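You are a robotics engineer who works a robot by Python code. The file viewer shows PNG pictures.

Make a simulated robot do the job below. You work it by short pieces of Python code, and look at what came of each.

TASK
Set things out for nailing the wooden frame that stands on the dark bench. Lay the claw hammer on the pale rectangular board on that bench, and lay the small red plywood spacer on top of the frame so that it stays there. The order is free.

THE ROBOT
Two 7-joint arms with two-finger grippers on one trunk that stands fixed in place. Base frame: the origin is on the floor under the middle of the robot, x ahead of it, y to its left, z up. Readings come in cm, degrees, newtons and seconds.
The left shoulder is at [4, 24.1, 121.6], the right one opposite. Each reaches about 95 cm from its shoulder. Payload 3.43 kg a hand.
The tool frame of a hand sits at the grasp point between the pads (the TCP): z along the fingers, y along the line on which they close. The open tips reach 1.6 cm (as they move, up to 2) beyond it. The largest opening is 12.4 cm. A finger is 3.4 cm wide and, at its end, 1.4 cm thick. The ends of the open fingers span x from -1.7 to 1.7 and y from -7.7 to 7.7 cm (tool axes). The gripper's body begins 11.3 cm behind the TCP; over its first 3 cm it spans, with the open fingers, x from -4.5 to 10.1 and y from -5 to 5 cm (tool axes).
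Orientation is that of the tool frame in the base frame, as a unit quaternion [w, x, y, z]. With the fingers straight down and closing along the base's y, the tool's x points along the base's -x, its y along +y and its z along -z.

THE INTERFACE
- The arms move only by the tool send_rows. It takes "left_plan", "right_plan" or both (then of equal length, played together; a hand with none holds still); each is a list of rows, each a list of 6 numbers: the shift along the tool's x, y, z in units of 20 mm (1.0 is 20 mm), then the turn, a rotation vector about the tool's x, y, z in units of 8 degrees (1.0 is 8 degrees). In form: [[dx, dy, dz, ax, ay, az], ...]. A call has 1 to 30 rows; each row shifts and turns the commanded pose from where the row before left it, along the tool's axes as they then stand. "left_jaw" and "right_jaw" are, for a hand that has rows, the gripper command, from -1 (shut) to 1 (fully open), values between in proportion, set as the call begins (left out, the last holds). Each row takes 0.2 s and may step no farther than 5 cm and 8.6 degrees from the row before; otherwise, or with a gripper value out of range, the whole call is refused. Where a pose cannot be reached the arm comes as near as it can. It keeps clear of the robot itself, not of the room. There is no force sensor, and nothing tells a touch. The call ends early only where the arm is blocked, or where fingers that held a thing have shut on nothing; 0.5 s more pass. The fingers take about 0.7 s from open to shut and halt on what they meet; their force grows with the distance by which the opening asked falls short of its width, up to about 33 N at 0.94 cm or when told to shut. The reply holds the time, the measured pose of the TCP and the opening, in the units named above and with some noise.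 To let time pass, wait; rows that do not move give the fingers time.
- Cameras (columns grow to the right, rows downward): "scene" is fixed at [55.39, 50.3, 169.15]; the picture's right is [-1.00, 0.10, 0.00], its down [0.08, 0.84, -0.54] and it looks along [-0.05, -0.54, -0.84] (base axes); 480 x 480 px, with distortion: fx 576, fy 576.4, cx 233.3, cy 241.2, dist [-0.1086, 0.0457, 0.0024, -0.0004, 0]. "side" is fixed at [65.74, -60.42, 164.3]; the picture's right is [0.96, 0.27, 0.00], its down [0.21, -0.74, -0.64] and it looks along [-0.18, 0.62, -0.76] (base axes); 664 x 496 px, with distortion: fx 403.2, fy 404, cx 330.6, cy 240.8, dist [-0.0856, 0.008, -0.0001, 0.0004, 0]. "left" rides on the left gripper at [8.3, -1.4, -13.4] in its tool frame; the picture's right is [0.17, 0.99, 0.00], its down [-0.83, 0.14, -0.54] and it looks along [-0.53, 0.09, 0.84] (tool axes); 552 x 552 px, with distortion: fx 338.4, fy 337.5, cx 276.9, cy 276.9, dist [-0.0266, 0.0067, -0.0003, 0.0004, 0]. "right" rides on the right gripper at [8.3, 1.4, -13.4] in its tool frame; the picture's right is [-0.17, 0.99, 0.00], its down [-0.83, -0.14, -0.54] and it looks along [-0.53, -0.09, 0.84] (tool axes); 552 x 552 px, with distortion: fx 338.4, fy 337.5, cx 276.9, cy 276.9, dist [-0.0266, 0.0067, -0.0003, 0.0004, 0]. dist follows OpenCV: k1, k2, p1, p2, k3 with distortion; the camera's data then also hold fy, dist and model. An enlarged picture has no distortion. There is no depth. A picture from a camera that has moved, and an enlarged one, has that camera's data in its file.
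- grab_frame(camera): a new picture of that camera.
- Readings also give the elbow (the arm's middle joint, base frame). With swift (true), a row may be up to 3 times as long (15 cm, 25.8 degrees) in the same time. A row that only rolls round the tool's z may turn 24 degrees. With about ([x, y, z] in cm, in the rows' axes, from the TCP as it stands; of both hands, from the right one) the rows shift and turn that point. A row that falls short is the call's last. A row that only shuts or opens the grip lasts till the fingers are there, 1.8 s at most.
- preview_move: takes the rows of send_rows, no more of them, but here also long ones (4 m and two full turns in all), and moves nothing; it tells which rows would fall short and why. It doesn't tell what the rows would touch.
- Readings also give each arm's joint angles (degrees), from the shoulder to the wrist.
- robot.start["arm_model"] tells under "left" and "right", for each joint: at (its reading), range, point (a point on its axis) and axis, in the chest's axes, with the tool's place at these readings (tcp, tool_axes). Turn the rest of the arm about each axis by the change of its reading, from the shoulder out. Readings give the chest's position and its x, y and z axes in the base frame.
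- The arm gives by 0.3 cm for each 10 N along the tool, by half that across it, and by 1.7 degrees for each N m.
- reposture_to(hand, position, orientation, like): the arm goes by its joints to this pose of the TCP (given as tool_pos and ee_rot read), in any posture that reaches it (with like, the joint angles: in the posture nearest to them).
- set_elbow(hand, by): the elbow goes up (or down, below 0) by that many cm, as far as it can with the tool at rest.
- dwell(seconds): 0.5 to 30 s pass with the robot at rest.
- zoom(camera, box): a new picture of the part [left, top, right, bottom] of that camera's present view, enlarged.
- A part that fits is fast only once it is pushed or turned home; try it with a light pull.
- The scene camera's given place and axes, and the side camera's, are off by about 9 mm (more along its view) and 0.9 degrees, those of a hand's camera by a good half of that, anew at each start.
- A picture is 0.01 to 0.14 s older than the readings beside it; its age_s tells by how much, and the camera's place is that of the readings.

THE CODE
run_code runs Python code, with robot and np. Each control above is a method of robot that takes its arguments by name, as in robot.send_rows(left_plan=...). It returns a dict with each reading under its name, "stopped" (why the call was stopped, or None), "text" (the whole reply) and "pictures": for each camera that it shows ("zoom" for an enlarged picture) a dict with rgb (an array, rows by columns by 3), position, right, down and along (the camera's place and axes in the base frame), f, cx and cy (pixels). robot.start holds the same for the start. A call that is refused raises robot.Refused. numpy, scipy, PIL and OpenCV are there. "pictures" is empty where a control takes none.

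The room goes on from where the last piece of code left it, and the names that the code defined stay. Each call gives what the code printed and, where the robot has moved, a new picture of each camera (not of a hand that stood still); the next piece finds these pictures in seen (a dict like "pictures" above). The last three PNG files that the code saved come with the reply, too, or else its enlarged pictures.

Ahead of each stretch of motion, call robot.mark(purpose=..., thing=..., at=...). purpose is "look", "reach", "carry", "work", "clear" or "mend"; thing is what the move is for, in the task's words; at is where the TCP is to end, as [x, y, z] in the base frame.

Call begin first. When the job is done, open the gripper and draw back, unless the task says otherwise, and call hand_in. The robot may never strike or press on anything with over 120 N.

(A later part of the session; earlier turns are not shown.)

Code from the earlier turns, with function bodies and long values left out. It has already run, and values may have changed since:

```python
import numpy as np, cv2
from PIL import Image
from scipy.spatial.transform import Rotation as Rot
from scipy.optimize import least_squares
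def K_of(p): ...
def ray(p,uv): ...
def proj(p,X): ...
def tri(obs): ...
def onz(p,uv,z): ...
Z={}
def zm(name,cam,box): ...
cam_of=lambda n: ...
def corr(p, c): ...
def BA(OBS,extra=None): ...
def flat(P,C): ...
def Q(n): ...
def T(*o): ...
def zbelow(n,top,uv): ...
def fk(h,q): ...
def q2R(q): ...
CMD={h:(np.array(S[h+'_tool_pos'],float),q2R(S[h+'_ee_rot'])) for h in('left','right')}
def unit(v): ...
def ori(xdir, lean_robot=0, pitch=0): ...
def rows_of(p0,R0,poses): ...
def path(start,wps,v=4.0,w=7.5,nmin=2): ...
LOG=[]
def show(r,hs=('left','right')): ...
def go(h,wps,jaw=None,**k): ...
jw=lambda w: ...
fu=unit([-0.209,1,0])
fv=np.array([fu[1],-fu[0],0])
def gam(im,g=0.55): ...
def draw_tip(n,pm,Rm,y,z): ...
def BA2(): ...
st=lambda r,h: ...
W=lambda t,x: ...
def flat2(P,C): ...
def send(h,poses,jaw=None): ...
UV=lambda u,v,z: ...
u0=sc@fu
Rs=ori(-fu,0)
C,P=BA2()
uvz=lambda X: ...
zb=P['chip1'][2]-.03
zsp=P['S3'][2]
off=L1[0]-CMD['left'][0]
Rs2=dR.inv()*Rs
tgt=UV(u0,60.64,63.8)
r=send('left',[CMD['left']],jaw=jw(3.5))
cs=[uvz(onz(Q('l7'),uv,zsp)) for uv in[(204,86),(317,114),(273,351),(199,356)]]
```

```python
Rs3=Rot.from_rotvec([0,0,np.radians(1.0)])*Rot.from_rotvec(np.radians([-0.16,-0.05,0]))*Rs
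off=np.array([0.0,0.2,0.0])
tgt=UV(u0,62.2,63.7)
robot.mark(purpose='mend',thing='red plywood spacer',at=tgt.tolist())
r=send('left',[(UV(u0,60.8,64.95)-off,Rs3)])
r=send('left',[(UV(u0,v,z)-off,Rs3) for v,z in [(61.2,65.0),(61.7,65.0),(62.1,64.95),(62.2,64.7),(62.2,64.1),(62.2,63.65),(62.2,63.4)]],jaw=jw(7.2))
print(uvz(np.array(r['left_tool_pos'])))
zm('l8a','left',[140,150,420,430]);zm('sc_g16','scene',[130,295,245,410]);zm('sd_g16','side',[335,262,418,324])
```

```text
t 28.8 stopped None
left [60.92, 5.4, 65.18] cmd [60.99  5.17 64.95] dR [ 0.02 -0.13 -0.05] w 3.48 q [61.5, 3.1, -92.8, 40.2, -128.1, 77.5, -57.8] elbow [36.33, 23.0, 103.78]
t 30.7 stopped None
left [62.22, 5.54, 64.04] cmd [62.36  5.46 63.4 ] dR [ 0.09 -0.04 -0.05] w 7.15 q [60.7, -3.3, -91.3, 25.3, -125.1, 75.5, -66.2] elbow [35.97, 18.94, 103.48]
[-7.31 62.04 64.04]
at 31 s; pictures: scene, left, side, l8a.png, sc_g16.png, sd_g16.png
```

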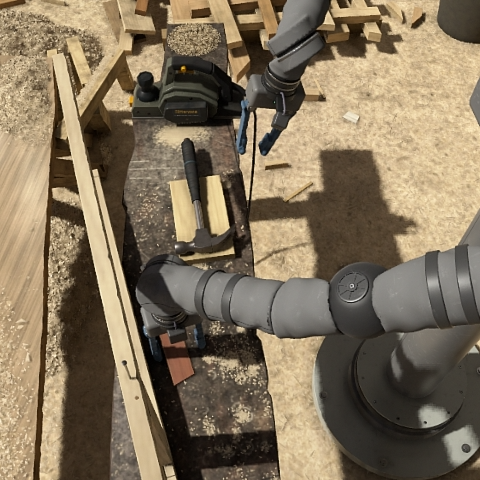

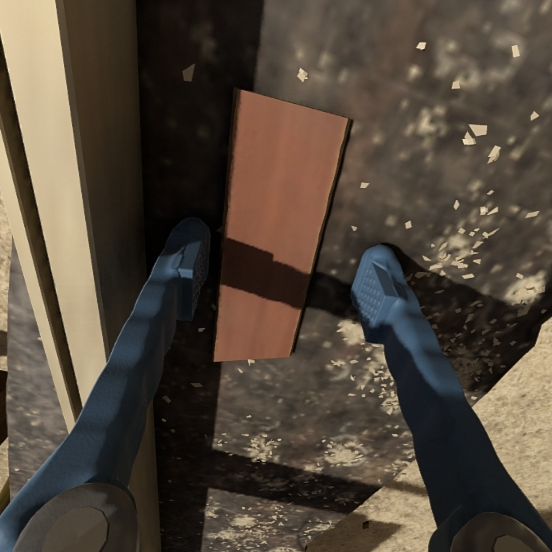

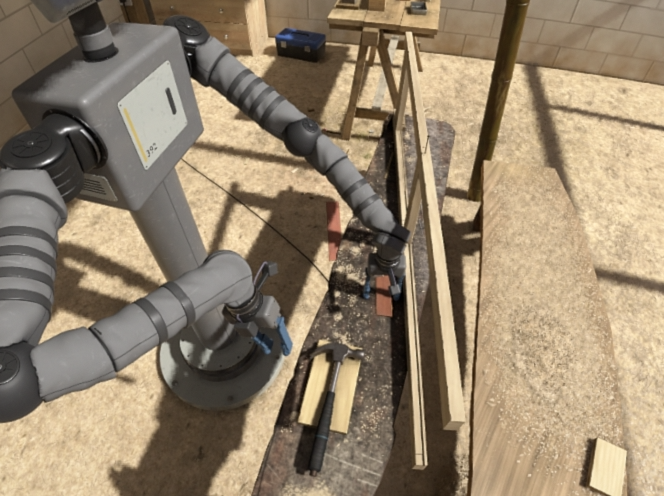

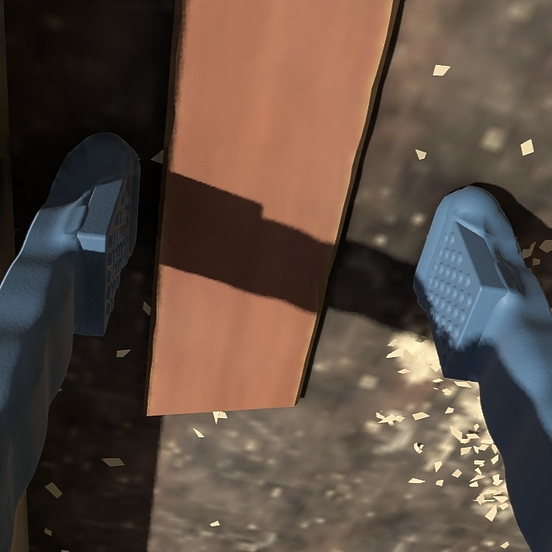

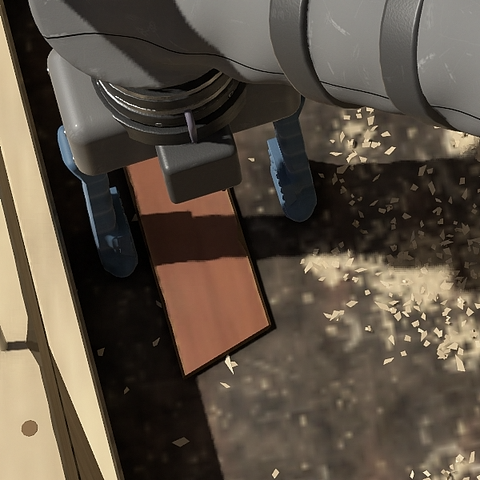

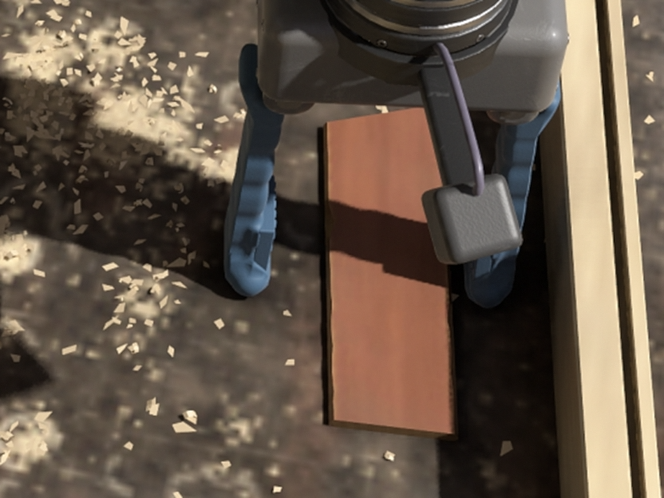

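```python
zm('l8b','left',[335,230,427,322]);zm('l8c','left',[155,205,247,297])
Image.fromarray(gam(Z['l8c']['rgb'])).save('l8c.png')
L7=st(LOG[-3],'left');print(LOG[-3]['left_gripper_width'])
def f(x):
    return np.r_[proj(Q('l7b'),W(L7,[x[0],x[1],x[2]]))[0]-(152,155),proj(Q('l7b'),W(L7,[-x[0],x[1],x[2]]))[0]-(96,375),
       proj(Q('l7c'),W(L7,[x[0],-x[1],x[2]]))[0]-(328,195),proj(Q('l7c'),W(L7,[-x[0],-x[1],x[2]]))[0]-(301,415)]
s=least_squares(f,[1,1.8,1.5]);print(s.x,s.fun.round(0))
def f(x):
    return np.r_[proj(Q('l7b'),W(L7,[x[0],x[1],x[2]]))[0]-(171,124),proj(Q('l7b'),W(L7,[-x[0],x[1],x[2]]))[0]-(96,425),
       proj(Q('l7c'),W(L7,[x[0],-x[1],x[2]]))[0]-(322,152),proj(Q('l7c'),W(L7,[-x[0],-x[1],x[2]]))[0]-(281,462)]
s=least_squares(f,[1,1.8,1.5]);print(s.x,s.fun.round(0))
for v in (62.5,62.8):
    print(v,robot.preview_move(left_plan=rows_of(*CMD['left'],[(UV(u0,v,63.8)-off,Rs3)]))['text'])
```

```text
3.5
[1.04743703 1.78546048 1.16388729] [-17.   9. -19.   4. -14.  -8. -16.  -4.]
[1.44499471 1.86388996 1.01936777] [-12.   5. -18.   3. -14.  -4. -12.  -3.]
62.5 every row is in reach
62.8 every row is in reach
at 31 s; pictures: scene, side, l8b.png, l8c.png
```

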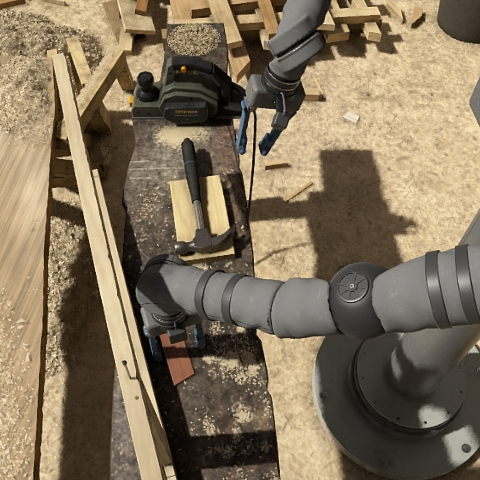

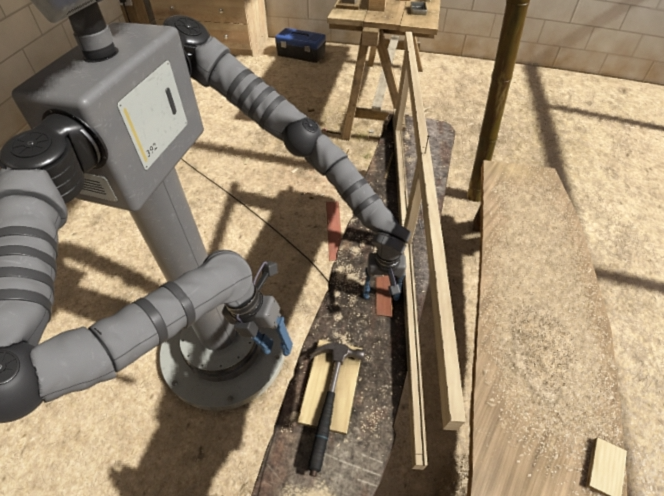

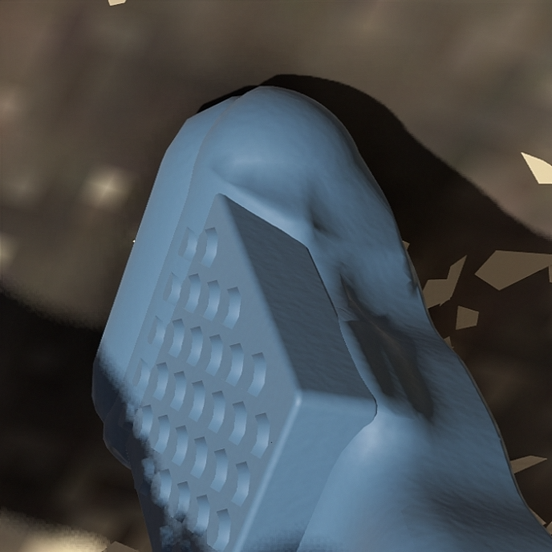

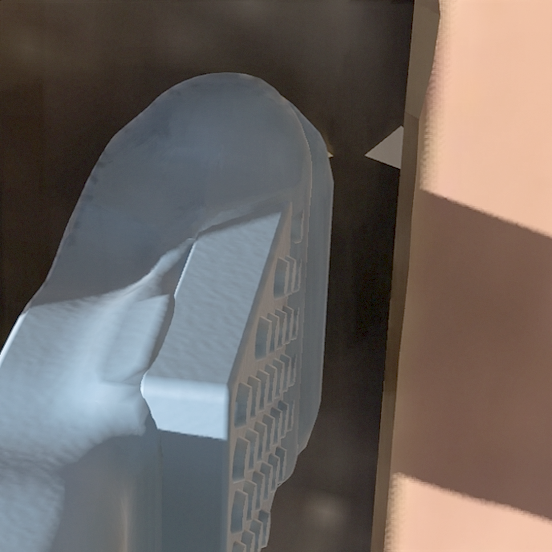

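```python
tgt=UV(u0,62.55,64.05)
robot.mark(purpose='reach',thing='red plywood spacer',at=tgt.tolist())
r=send('left',[(UV(u0,62.65,63.8)-off,Rs3)],jaw=jw(5.3))
print(uvz(np.array(r['left_tool_pos'])))
zm('l9a','left',[170,170,390,390])
r=send('left',[CMD['left']],jaw=jw(3.6))
print(uvz(np.array(r['left_tool_pos'])))
zm('l9b','left',[170,170,390,390]);zm('sd_g17','side',[335,262,418,324])
```

```text
t 31.6 stopped None
left [62.75, 5.79, 63.96] cmd [62.8   5.55 63.8 ] dR [ 0.34 -0.09  0.11] w 5.27 q [60.7, -5.7, -90.7, 20.2, -124.2, 75.2, -69.1] elbow [35.69, 17.09, 103.67]
[-7.17 62.61 63.96]
t 33.0 stopped None
left [62.97, 5.65, 64.39] cmd [62.8   5.55 63.8 ] dR [ 0.3  -0.5   0.02] w 3.75 q [61.0, -4.6, -90.9, 22.6, -124.6, 75.0, -67.5] elbow [35.53, 17.98, 103.68]
[-7.35 62.79 64.39]
at 33 s; pictures: scene, left, side, l9a.png, l9b.png, sd_g17.png
```

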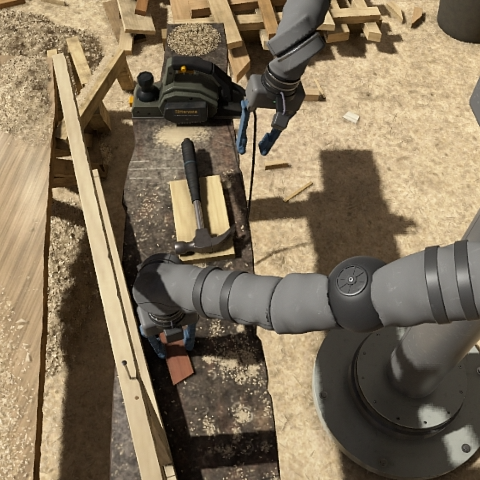

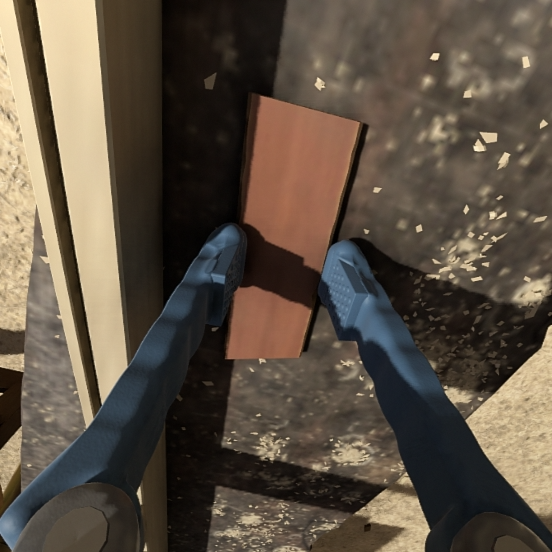

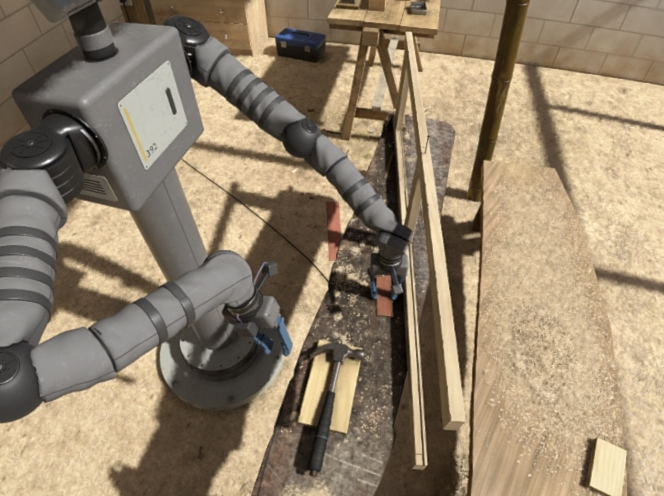

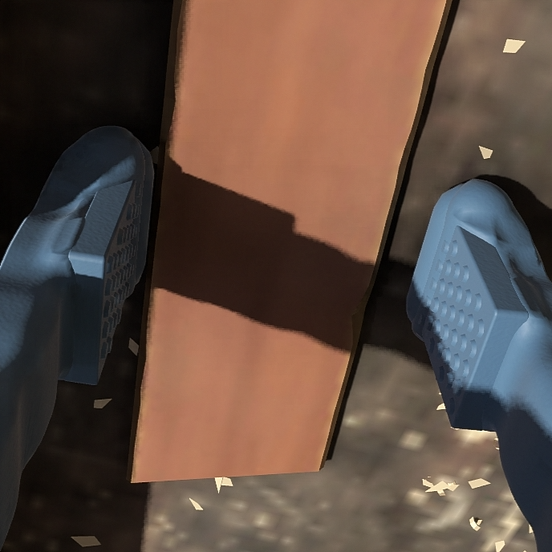

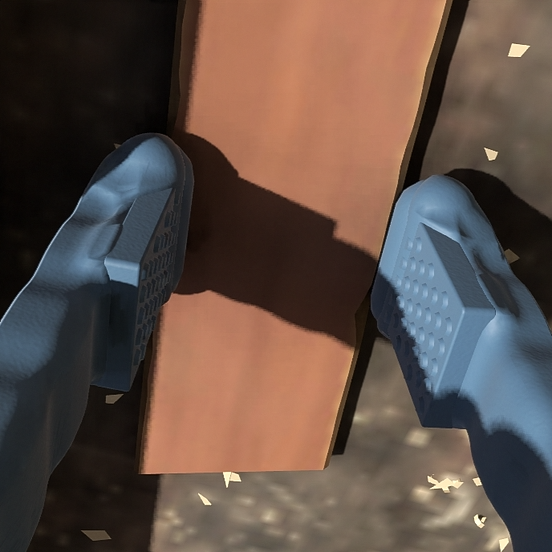

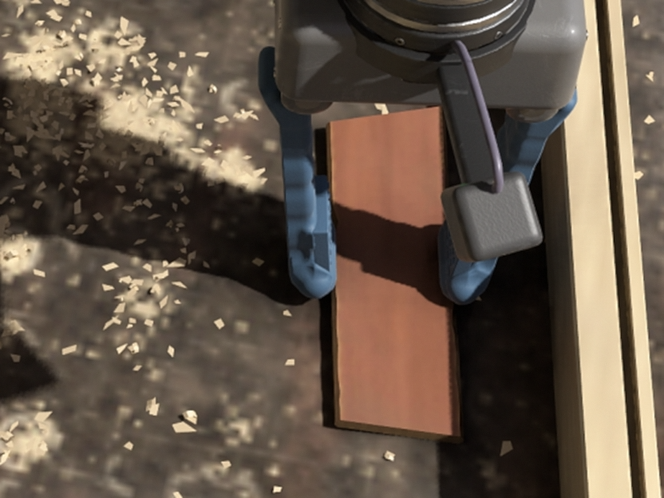

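```python
a=zm('l10a','left',[195,210,287,302]);b=zm('l10b','left',[290,225,382,317])
c=zm('l10c','left',[230,60,322,152]);d=zm('l10d','left',[300,80,392,172])
e=zm('sc_g18','scene',[140,315,220,395]);g=zm('sd_g18','side',[358,280,413,321])
Image.fromarray(np.hstack([gam(a['rgb'],.7),gam(b['rgb'],.7)])).save('o1.png')
Image.fromarray(np.hstack([gam(c['rgb'],.6),gam(d['rgb'],.6)])).save('o2.png')
Image.fromarray(np.hstack([gam(e['rgb'],.6),gam(g['rgb'][:480],.6)])).save('o3.png')
```

```text
at 33 s; pictures: o1.png, o2.png, o3.png
```

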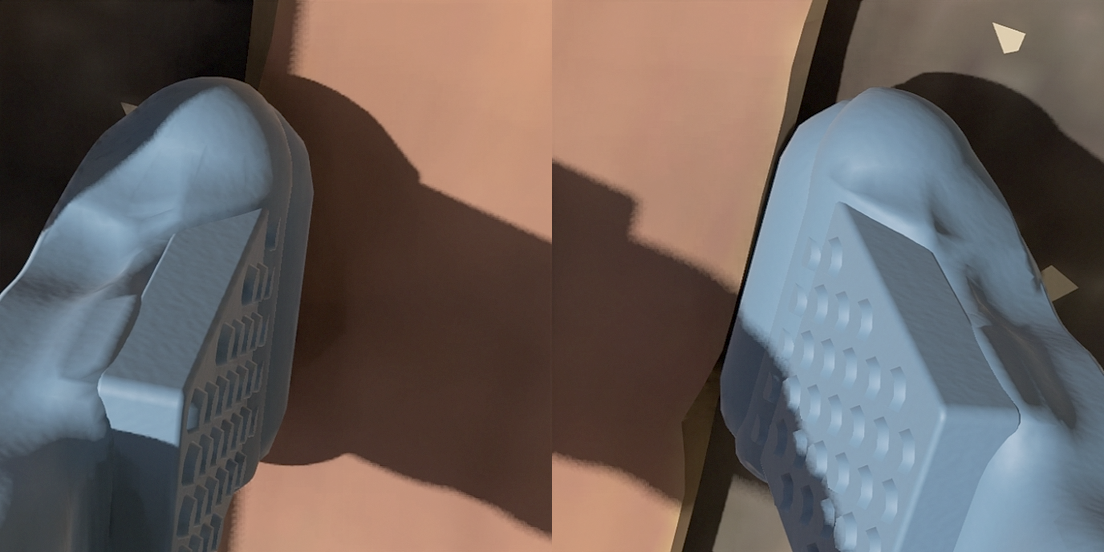

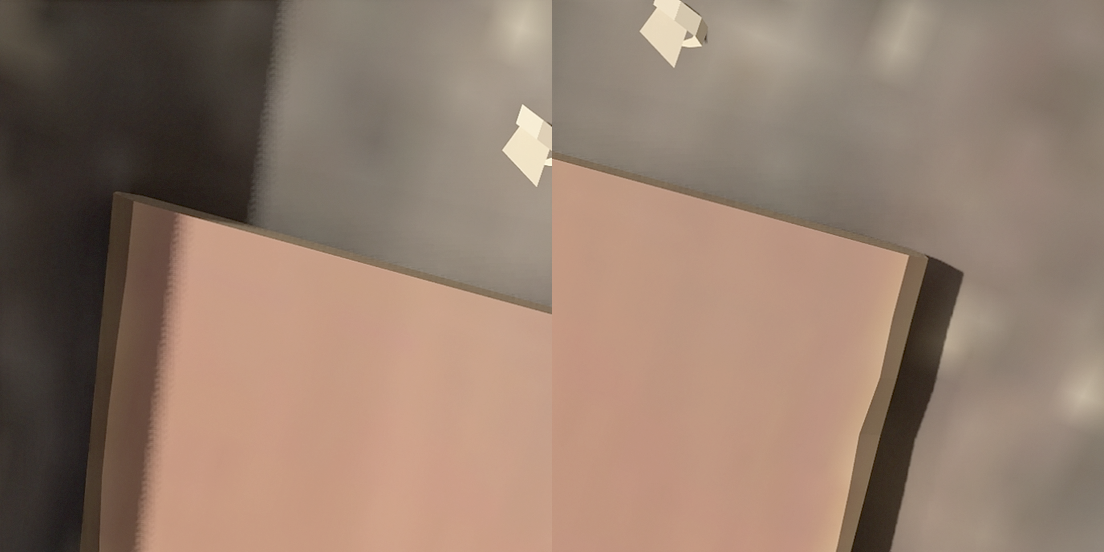

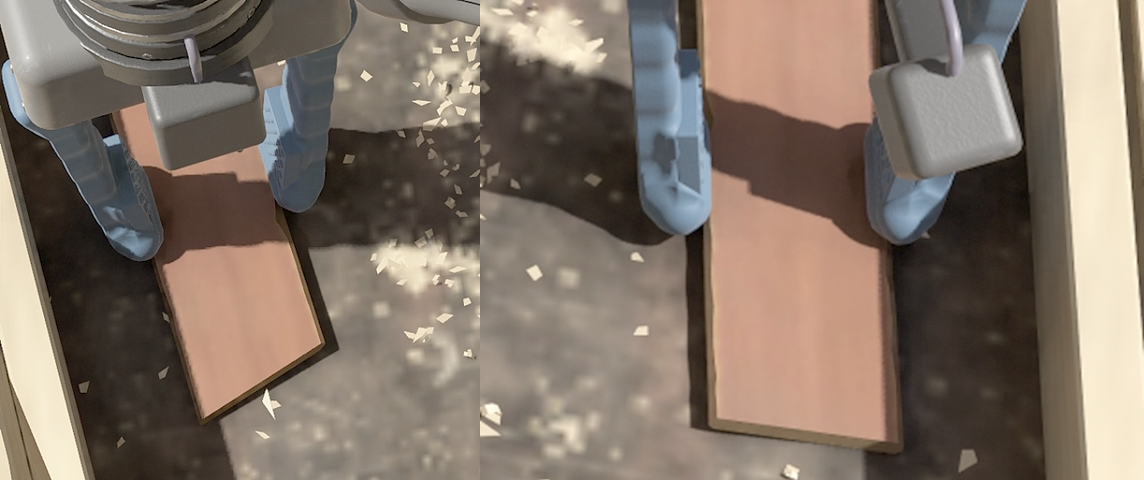

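```python
tgt=UV(u0,62.7,64.0)
robot.mark(purpose='mend',thing='red plywood spacer',at=tgt.tolist())
r=send('left',[(UV(u0,62.7,64.65)-off,Rs3)])
r=send('left',[(UV(u0,62.7,z)-off,Rs3) for z in (64.65,64.65,64.2,63.7)],jaw=jw(6.2))
print(uvz(np.array(r['left_tool_pos'])))
zm('l11a','left',[170,170,390,390])
```

```text
t 33.8 stopped None
left [62.83, 5.81, 64.66] cmd [62.85  5.56 64.65] dR [ 0.02 -0.13  0.27] w 3.61 q [61.4, -3.1, -91.3, 25.6, -124.8, 76.0, -66.4] elbow [35.83, 18.96, 104.12]
t 35.4 stopped None
left [62.81, 5.83, 64.01] cmd [62.85  5.56 63.7 ] dR [-0.    0.03  0.11] w 6.24 q [60.8, -5.3, -90.7, 20.8, -124.0, 75.0, -68.8] elbow [35.59, 17.57, 103.76]
[-7.14 62.67 64.01]
at 35 s; pictures: scene, left, side, l11a.png
```

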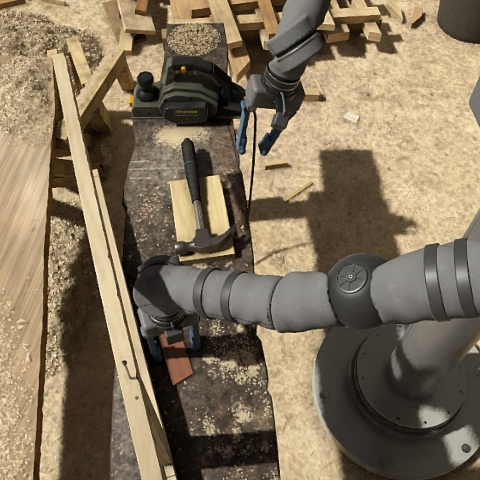

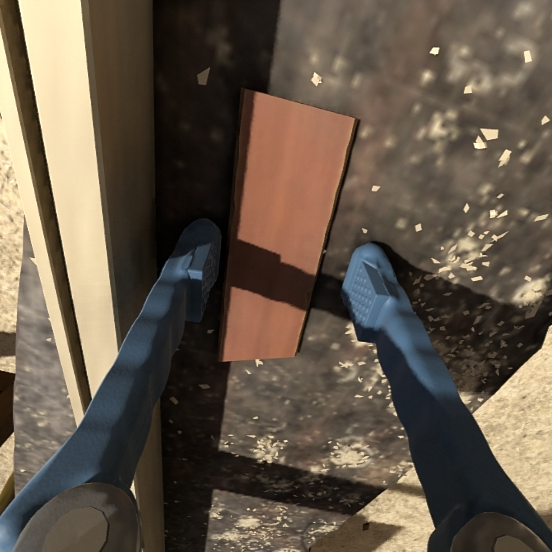

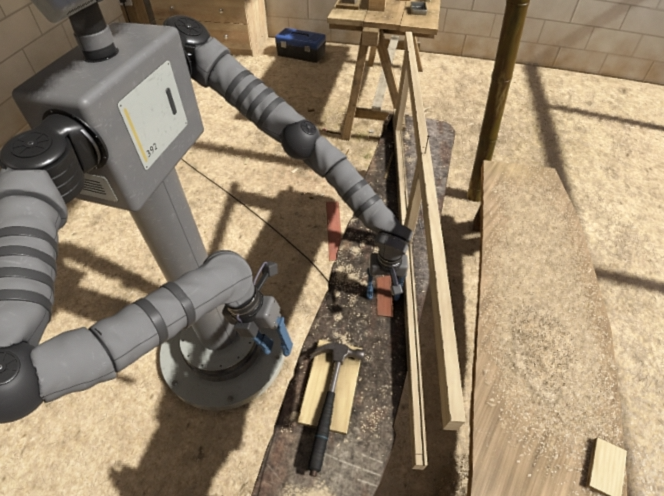

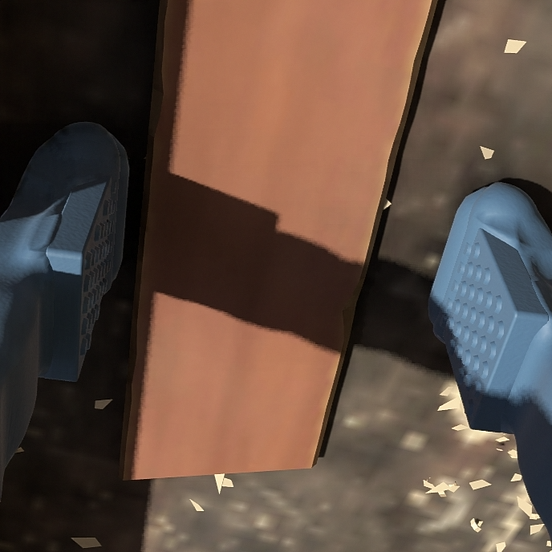

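```python
robot.mark(purpose='reach',thing='red plywood spacer',at=tgt.tolist())
r=send('left',[CMD['left']],jaw=jw(4.62))
print(uvz(np.array(r['left_tool_pos'])))
zm('l12a','left',[190,190,370,370])
if r['left_tool_pos'][2]<64.15:
    r=send('left',[CMD['left']],jaw=jw(4.25))
    print(uvz(np.array(r['left_tool_pos'])))
    zm('l12b','left',[190,190,370,370])
zm('sd_g19','side',[358,280,413,321])
```

```text
t 37.1 stopped None
left [63.0, 5.71, 64.06] cmd [62.85  5.56 63.7 ] dR [ 0.11 -0.2   0.02] w 4.54 q [60.8, -6.4, -90.5, 18.5, -123.7, 74.5, -69.9] elbow [35.26, 16.73, 103.88]
[-7.3  62.84 64.06]
t 38.1 stopped None
left [62.75, 5.75, 64.15] cmd [62.85  5.56 63.7 ] dR [ 0.18 -0.11  0.11] w 4.33 q [60.8, -5.8, -90.8, 19.9, -124.0, 74.9, -68.9] elbow [35.66, 17.23, 103.76]
[-7.21 62.6  64.15]
at 38 s; pictures: scene, left, side, l12a.png, l12b.png, sd_g19.png
```

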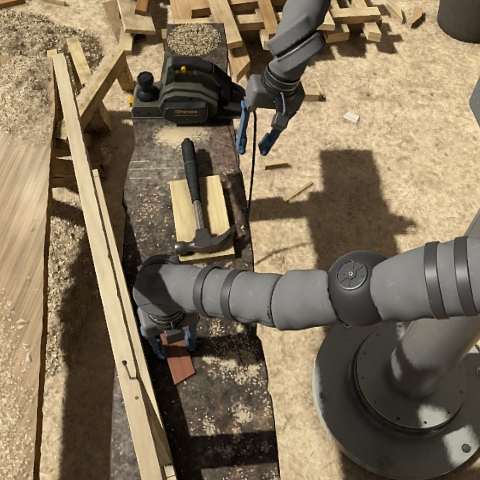

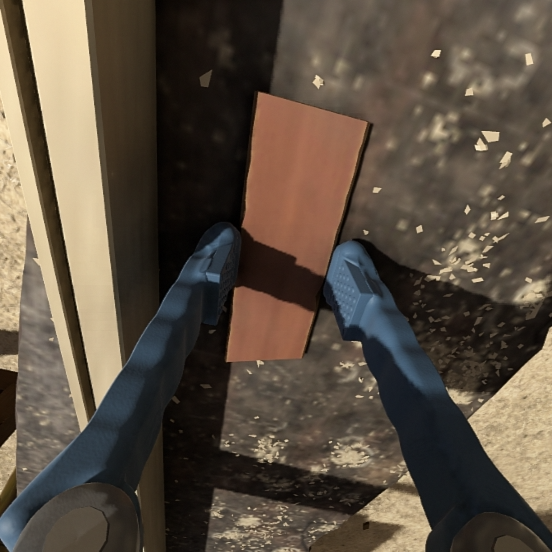

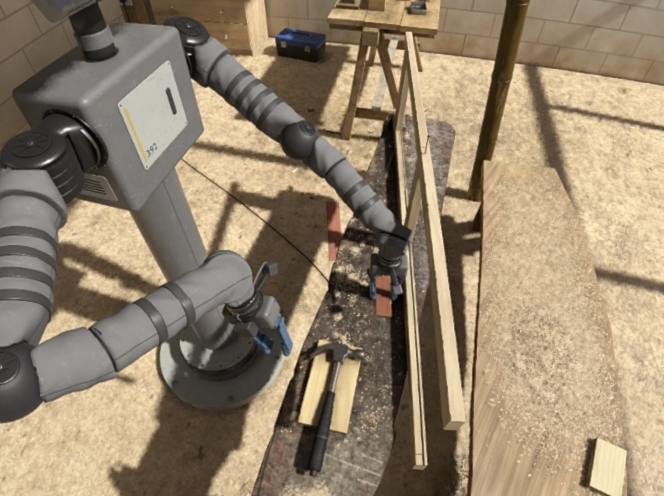

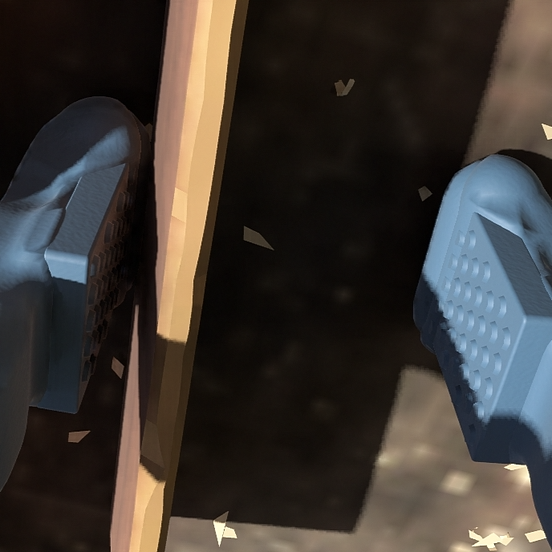

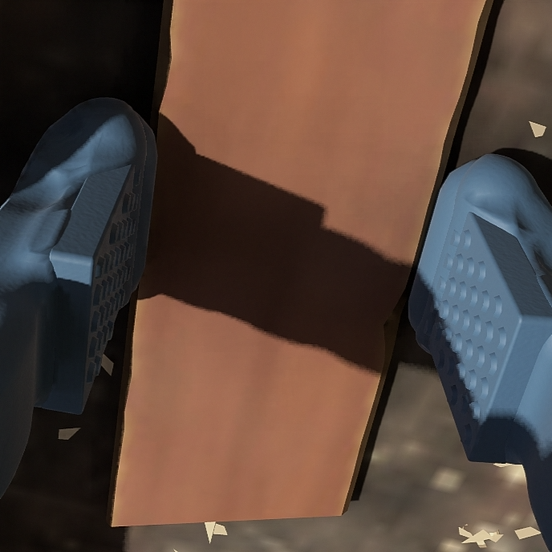

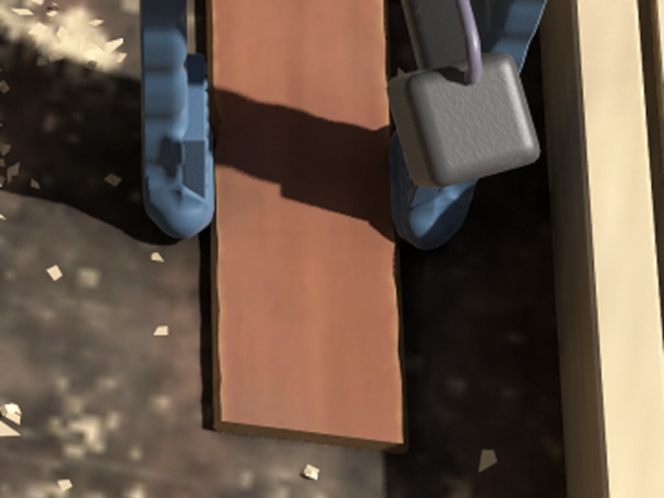

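```python
vr=(P['Tp']@fv+P['Tm']@fv)/2;print(vr,P['Nb']@fv,P['Nb']@fu)
robot.mark(purpose='carry',thing='red plywood spacer',at=UV(-3,69.85,102.4).tolist())
r=send('left',[(UV(u0,v,z)-off,Rs3) for v,z in [(62.7,64.0),(62.65,64.3),(62.3,64.6),(61.6,64.9),(60.7,65.1),(60.2,65.2)]])
print(uvz(np.array(r['left_tool_pos'])))
zm('l13','left',[190,190,370,370]);zm('sd_g20','side',[335,262,418,324])
```

```text
69.86380508939232 69.73096650157348 11.062960775536997
t 39.8 stopped None
left [60.4, 5.39, 65.1] cmd [60.4   5.05 65.2 ] dR [ 0.02 -0.13  0.11] w 4.24 q [60.8, 4.0, -90.8, 42.7, -131.2, 79.1, -56.8] elbow [36.26, 23.67, 103.73]
[-7.08 60.23 65.1 ]
at 40 s; pictures: scene, left, side, l13.png, sd_g20.png
```

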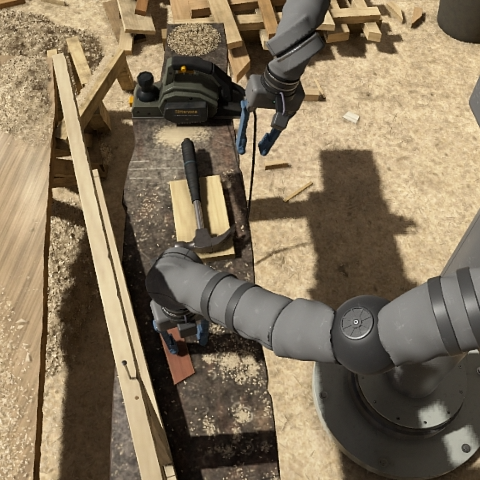

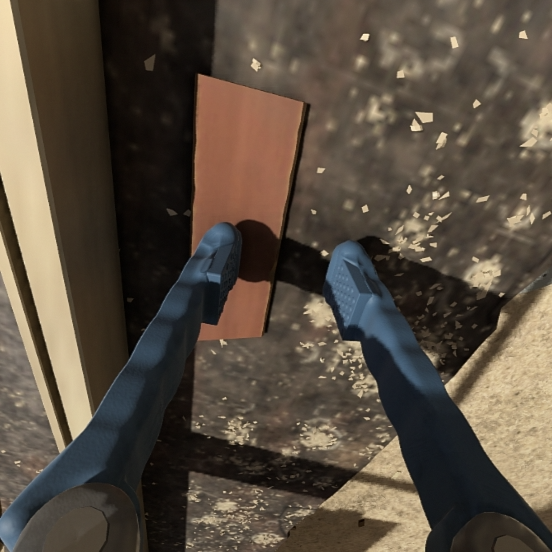

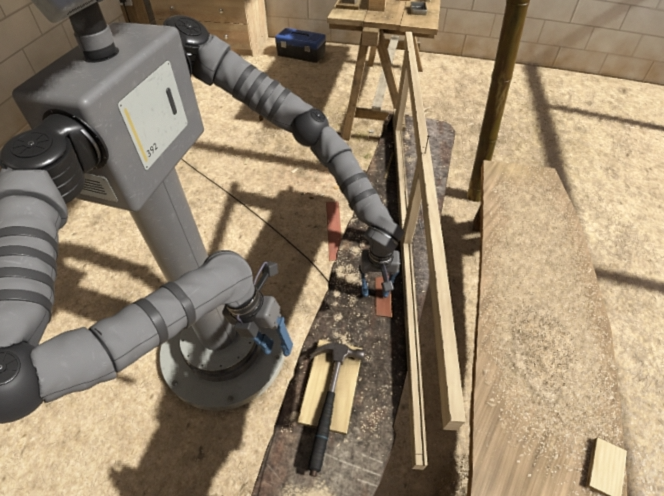

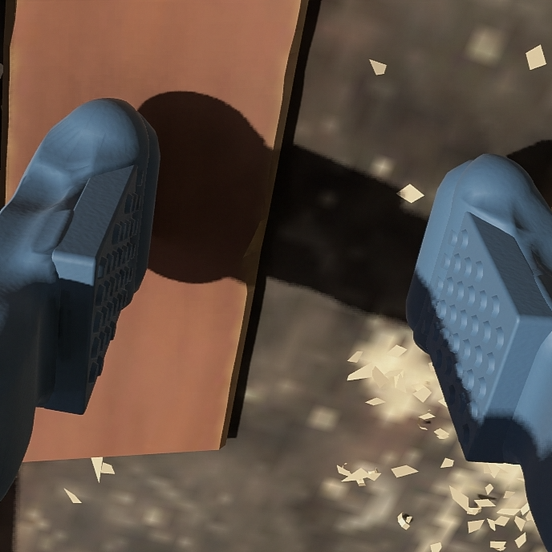

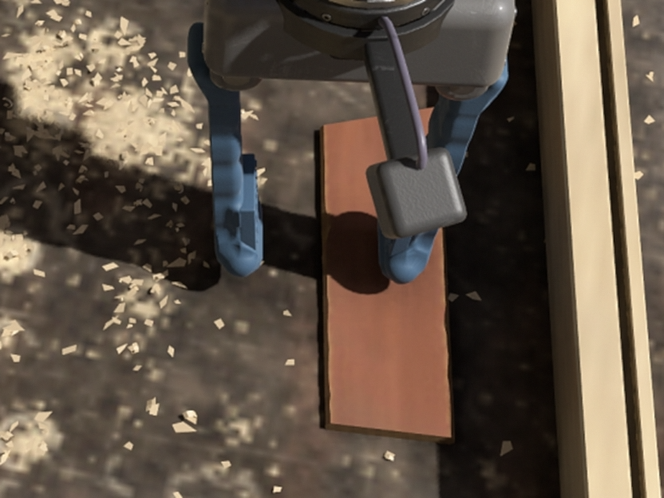

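```python
Z['l14']=seen['left']
zm('sc_e','scene',[140,230,310,400]);zm('sd_e','side',[280,250,430,362])
def ortho(n,z,x0=42,x1=72,y0=-18,y1=22,s=16,g=.7):
    xs=np.arange(x0,x1,1/s);ys=np.arange(y1,y0,-1/s);X,Y=np.meshgrid(xs,ys)
    uv=proj(Q(n),np.c_[X.ravel(),Y.ravel(),np.full(X.size,z)]).reshape(*X.shape,2).astype(np.float32)
    im=gam(cv2.remap(Z[n]['rgb'],uv[...,0],uv[...,1],cv2.INTER_LINEAR),g).copy()
    for x in range(int(np.ceil(x0/5)*5),int(x1),5):
        c=int((x-x0)*s);im[::3,c]=(0,255,255);cv2.putText(im,str(x),(c+2,12),0,.4,(0,255,0))
    for y in range(int(np.ceil(y0/5)*5),int(y1),5):
        c=min(int((y1-y)*s),im.shape[0]-1);im[c,::3]=(0,255,255);cv2.putText(im,str(y),(2,c-2),0,.4,(0,255,0))
    return im
Image.fromarray(np.hstack([ortho(n,zb) for n in('sc_e','sd_e','r1')])).save('o1.png')
cs=np.array([onz(Q('l14'),uv,zsp) for uv in[(198,74),(306,102),(263,337)]]);print(cs.round(2))
cs=np.array([onz(Q('sd_g20'),uv,zsp) for uv in[(453,437),(328,423),(322,125)]]);print(cs.round(2))
```

```text
[[66.57 -0.65 62.66]
 [62.23 -1.33 62.66]
 [59.3  11.27 62.66]]
[[66.56 -0.83 62.66]
 [62.16 -1.5  62.66]
 [59.3  11.11 62.66]]
at 40 s; pictures: sc_e.png, sd_e.png, o1.png
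```

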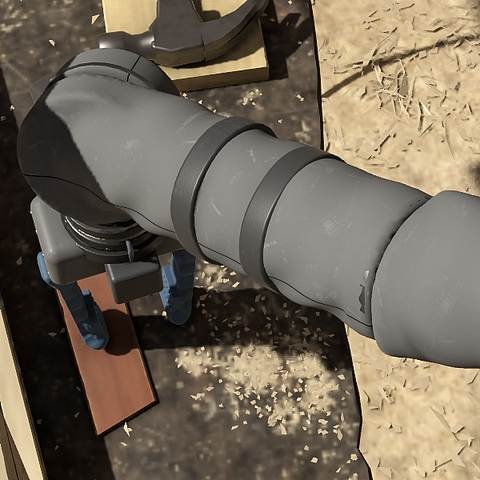

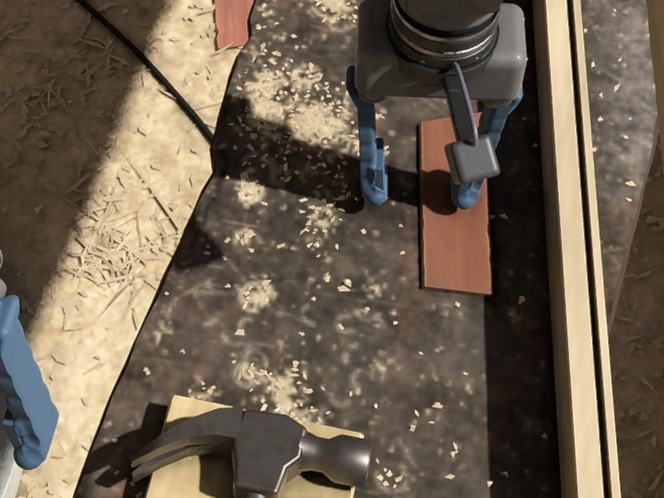

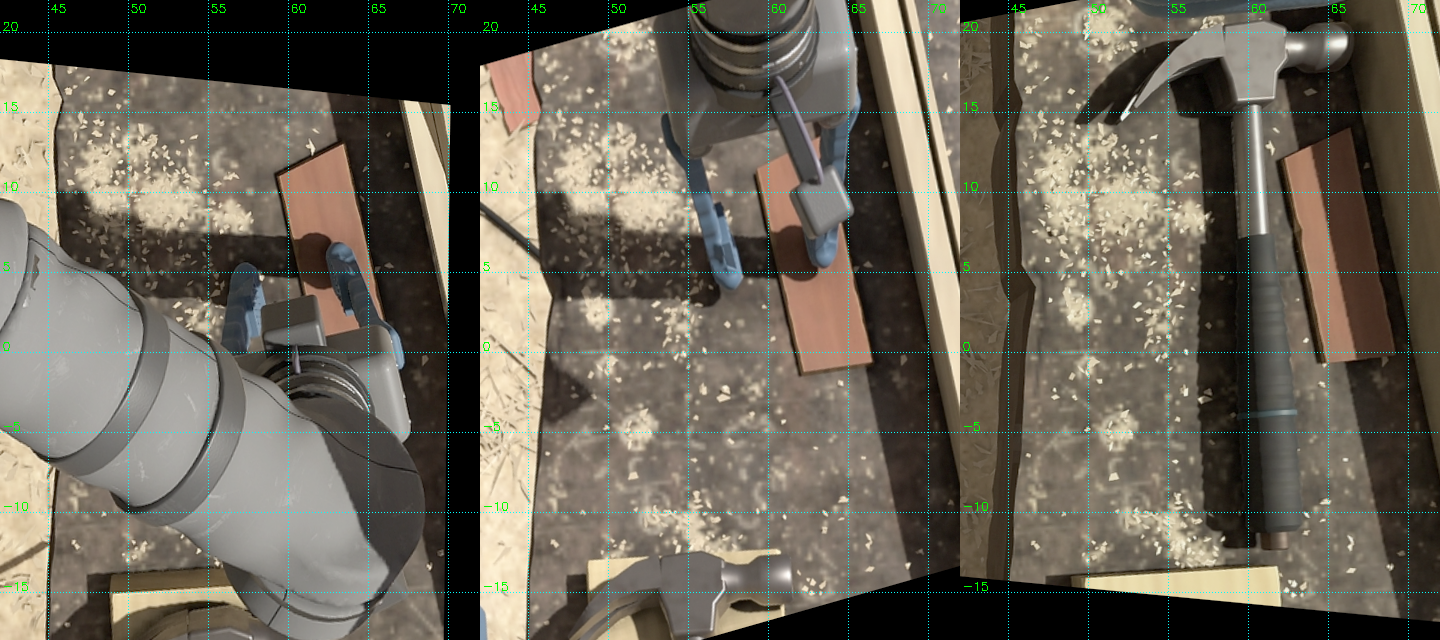

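```python
tgt=UV(u0,62.7,64.0)
robot.mark(purpose='mend',thing='red plywood spacer',at=tgt.tolist())
r=send('left',[(UV(u0,v,z)-off,Rs3) for v,z in [(60.9,65.2),(62.0,65.15),(62.6,65.0),(62.68,64.7),(62.68,64.3),(62.68,64.0),(62.68,63.85)]],jaw=jw(5.2))
print(uvz(np.array(r['left_tool_pos'])))
zm('l15','left',[180,180,380,380])
```

```text
t 41.5 stopped None
left [62.79, 5.85, 63.94] cmd [62.83  5.55 63.85] dR [ 0.02 -0.13  0.11] w 5.16 q [60.3, -5.0, -88.5, 21.5, -126.8, 75.6, -68.6] elbow [35.68, 17.93, 103.8]
[-7.12 62.66 63.94]
at 42 s; pictures: scene, left, side, l15.png
```

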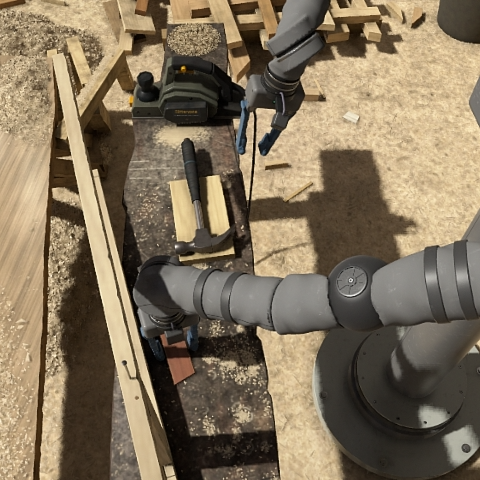

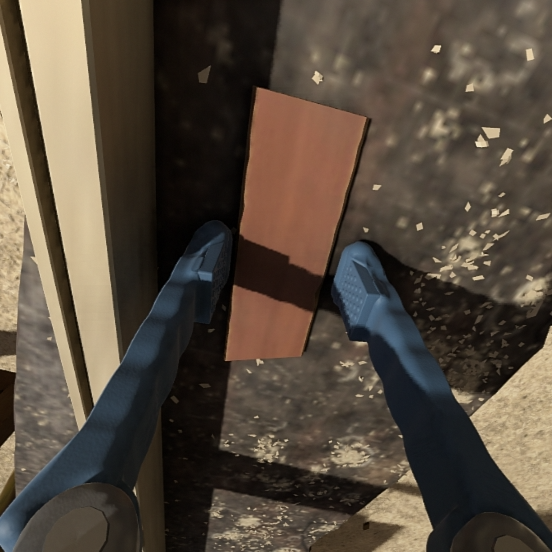

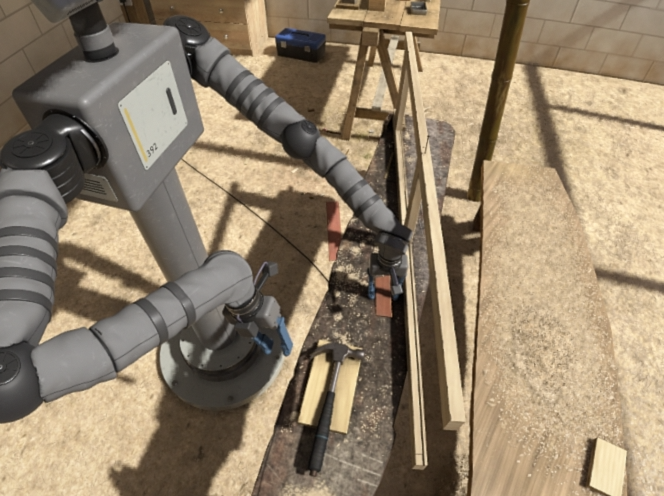

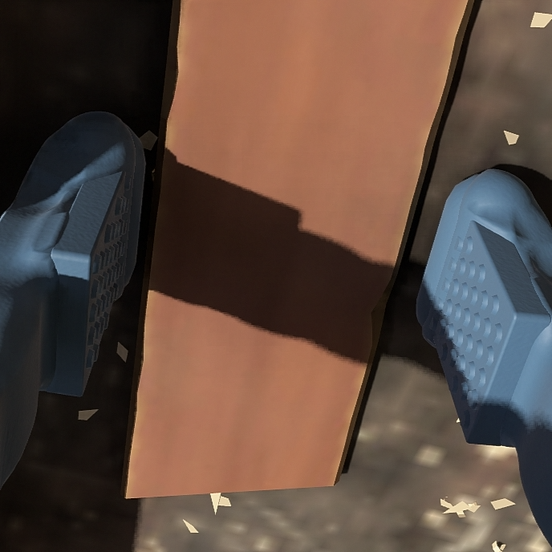

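```python
robot.mark(purpose='work',thing='red plywood spacer',at=[47.8,-1.8,64.0])
p0=CMD['left'][0].copy();d=unit(Rs3.apply([0,1,0])*[1,1,0]);print(d)
s=np.cumsum([.2,.25,.35,.5,.6,.6,.6,.6,.6,.5,.3])
r=send('left',[(p0+d*a,Rs3) for a in s])
zm('l16','left',[180,180,380,380])
```

```text
[-0.97513034 -0.22163216 -0.        ]
t 44.2 stopped None
left [58.12, 4.58, 64.37] cmd [57.86  4.42 63.85] dR [ 0.38 -1.15  0.02] w 5.2 q [59.9, 6.8, -92.9, 50.9, -133.6, 78.1, -49.7] elbow [35.61, 25.25, 103.05]
at 44 s; pictures: scene, left, side, l16.png
```

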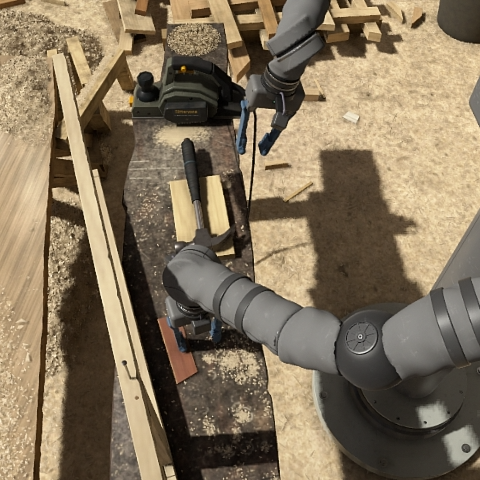

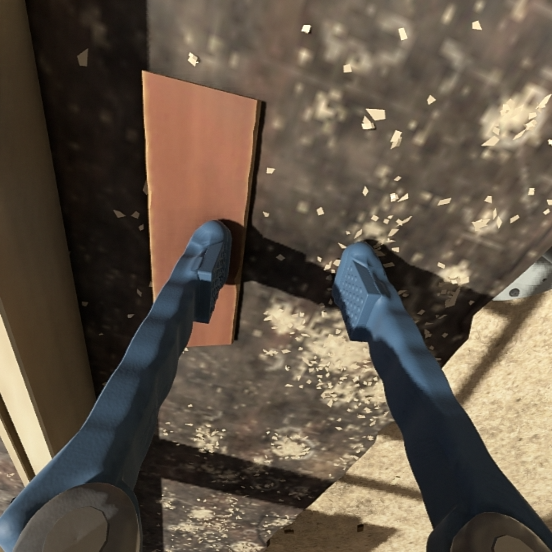

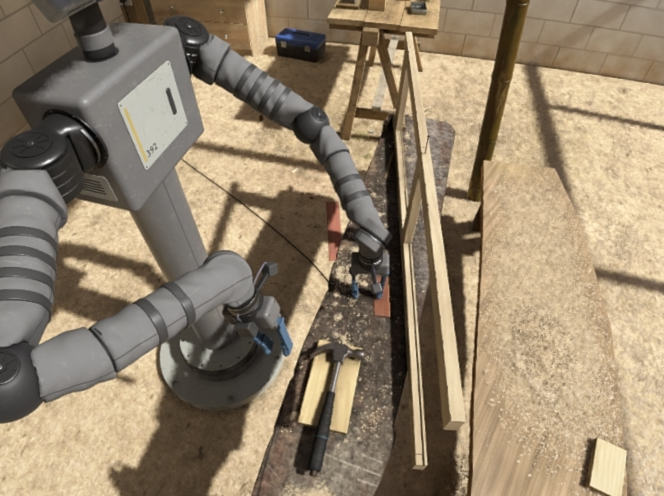

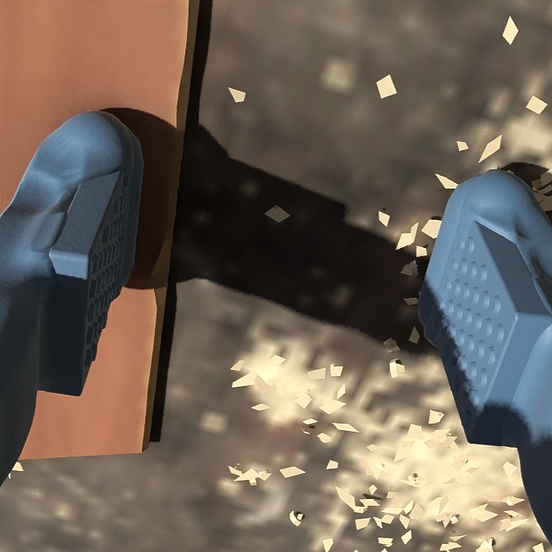

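```python
Z['l17']=seen['left']
cs=np.array([uvz(onz(Q('l17'),uv,zsp)) for uv in[(142,71),(260,100),(233,344)]]);print(cs.round(2))
print(uvz(np.array(r['left_tool_pos'])),uvz(CMD['left'][0]+off))
zm('sd_g21','side',[335,262,418,324]);zm('sc_g21','scene',[140,305,230,395]);zm('l18','left',[125,40,285,200])
for i in range(3):
    g=robot.grab_frame(camera='left');print({k:g[k] for k in g if 'left_tool' in k or 'clock' in k or 'width' in k},g['pictures']['left']['position'])
```

```text
[[-14.34  64.76  62.66]
 [-14.15  60.25  62.66]
 [ -1.28  59.85  62.66]]
[-7.41 57.83 64.37] [-7.31 57.58 63.85]
{} [61.21 -3.26 77.8 ]
{} [61.21 -3.26 77.8 ]
{} [61.21 -3.26 77.8 ]
at 44 s; pictures: sd_g21.png, sc_g21.png, l18.png
```

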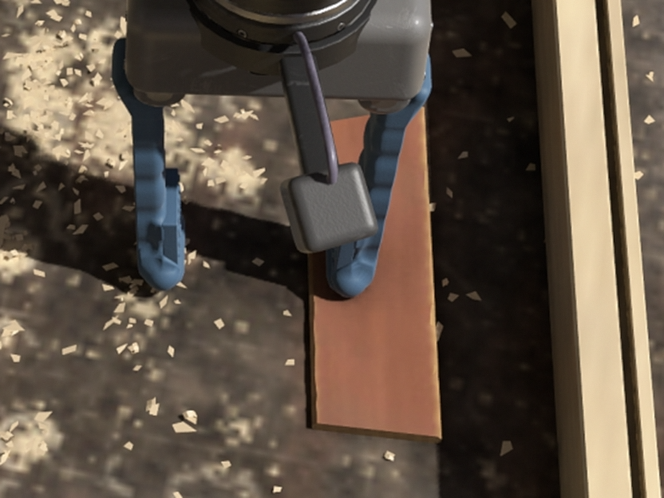

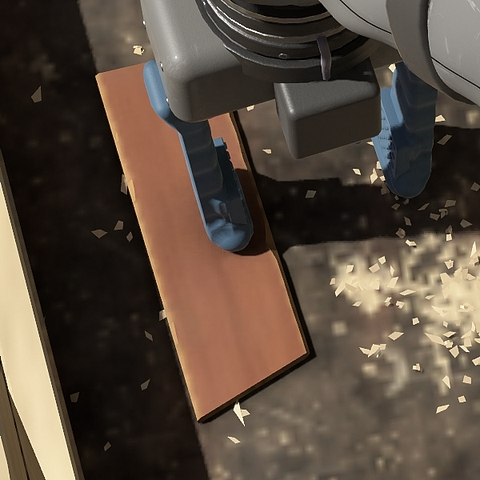

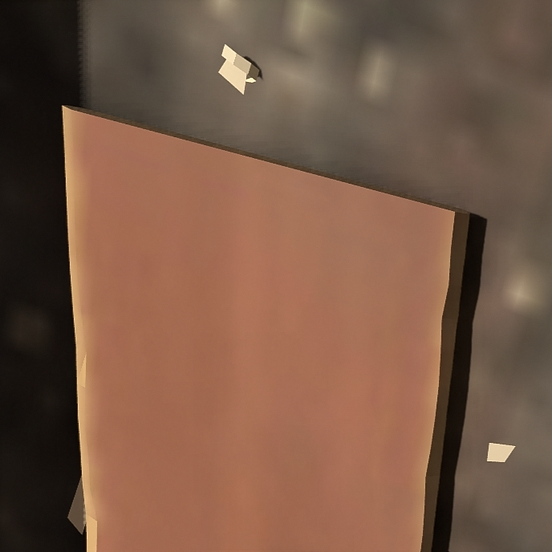

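```python
Rs4=Rot.from_rotvec([0,0,np.radians(0.7)])*Rs3
tgt=UV(u0,62.3,64.0)
robot.mark(purpose='mend',thing='red plywood spacer',at=tgt.tolist())
r=send('left',[(UV(u0,v,z)-off,Rs4) for v,z in [(57.7,64.6),(58.3,65.1),(59.7,65.3),(61.2,65.3),(62.1,65.1),(62.3,64.7),(62.3,64.2),(62.3,63.75),(62.3,63.3)]])
print(uvz(np.array(r['left_tool_pos'])))
zm('l19','left',[180,180,380,380])
a=zm('sd_rf','side',[225,300,335,382]);b=zm('sc_rf','scene',[220,95,300,175])
```

```text
t 46.4 stopped None
left [62.51, 5.69, 63.88] cmd [62.46  5.48 63.3 ] dR [0.23 0.15 0.3 ] w 5.12 q [60.4, -4.7, -89.7, 22.3, -126.0, 75.8, -67.1] elbow [35.61, 17.84, 103.97]
[-7.22 62.35 63.88]
at 46 s; pictures: scene, left, side, l19.png, sd_rf.png, sc_rf.png
```

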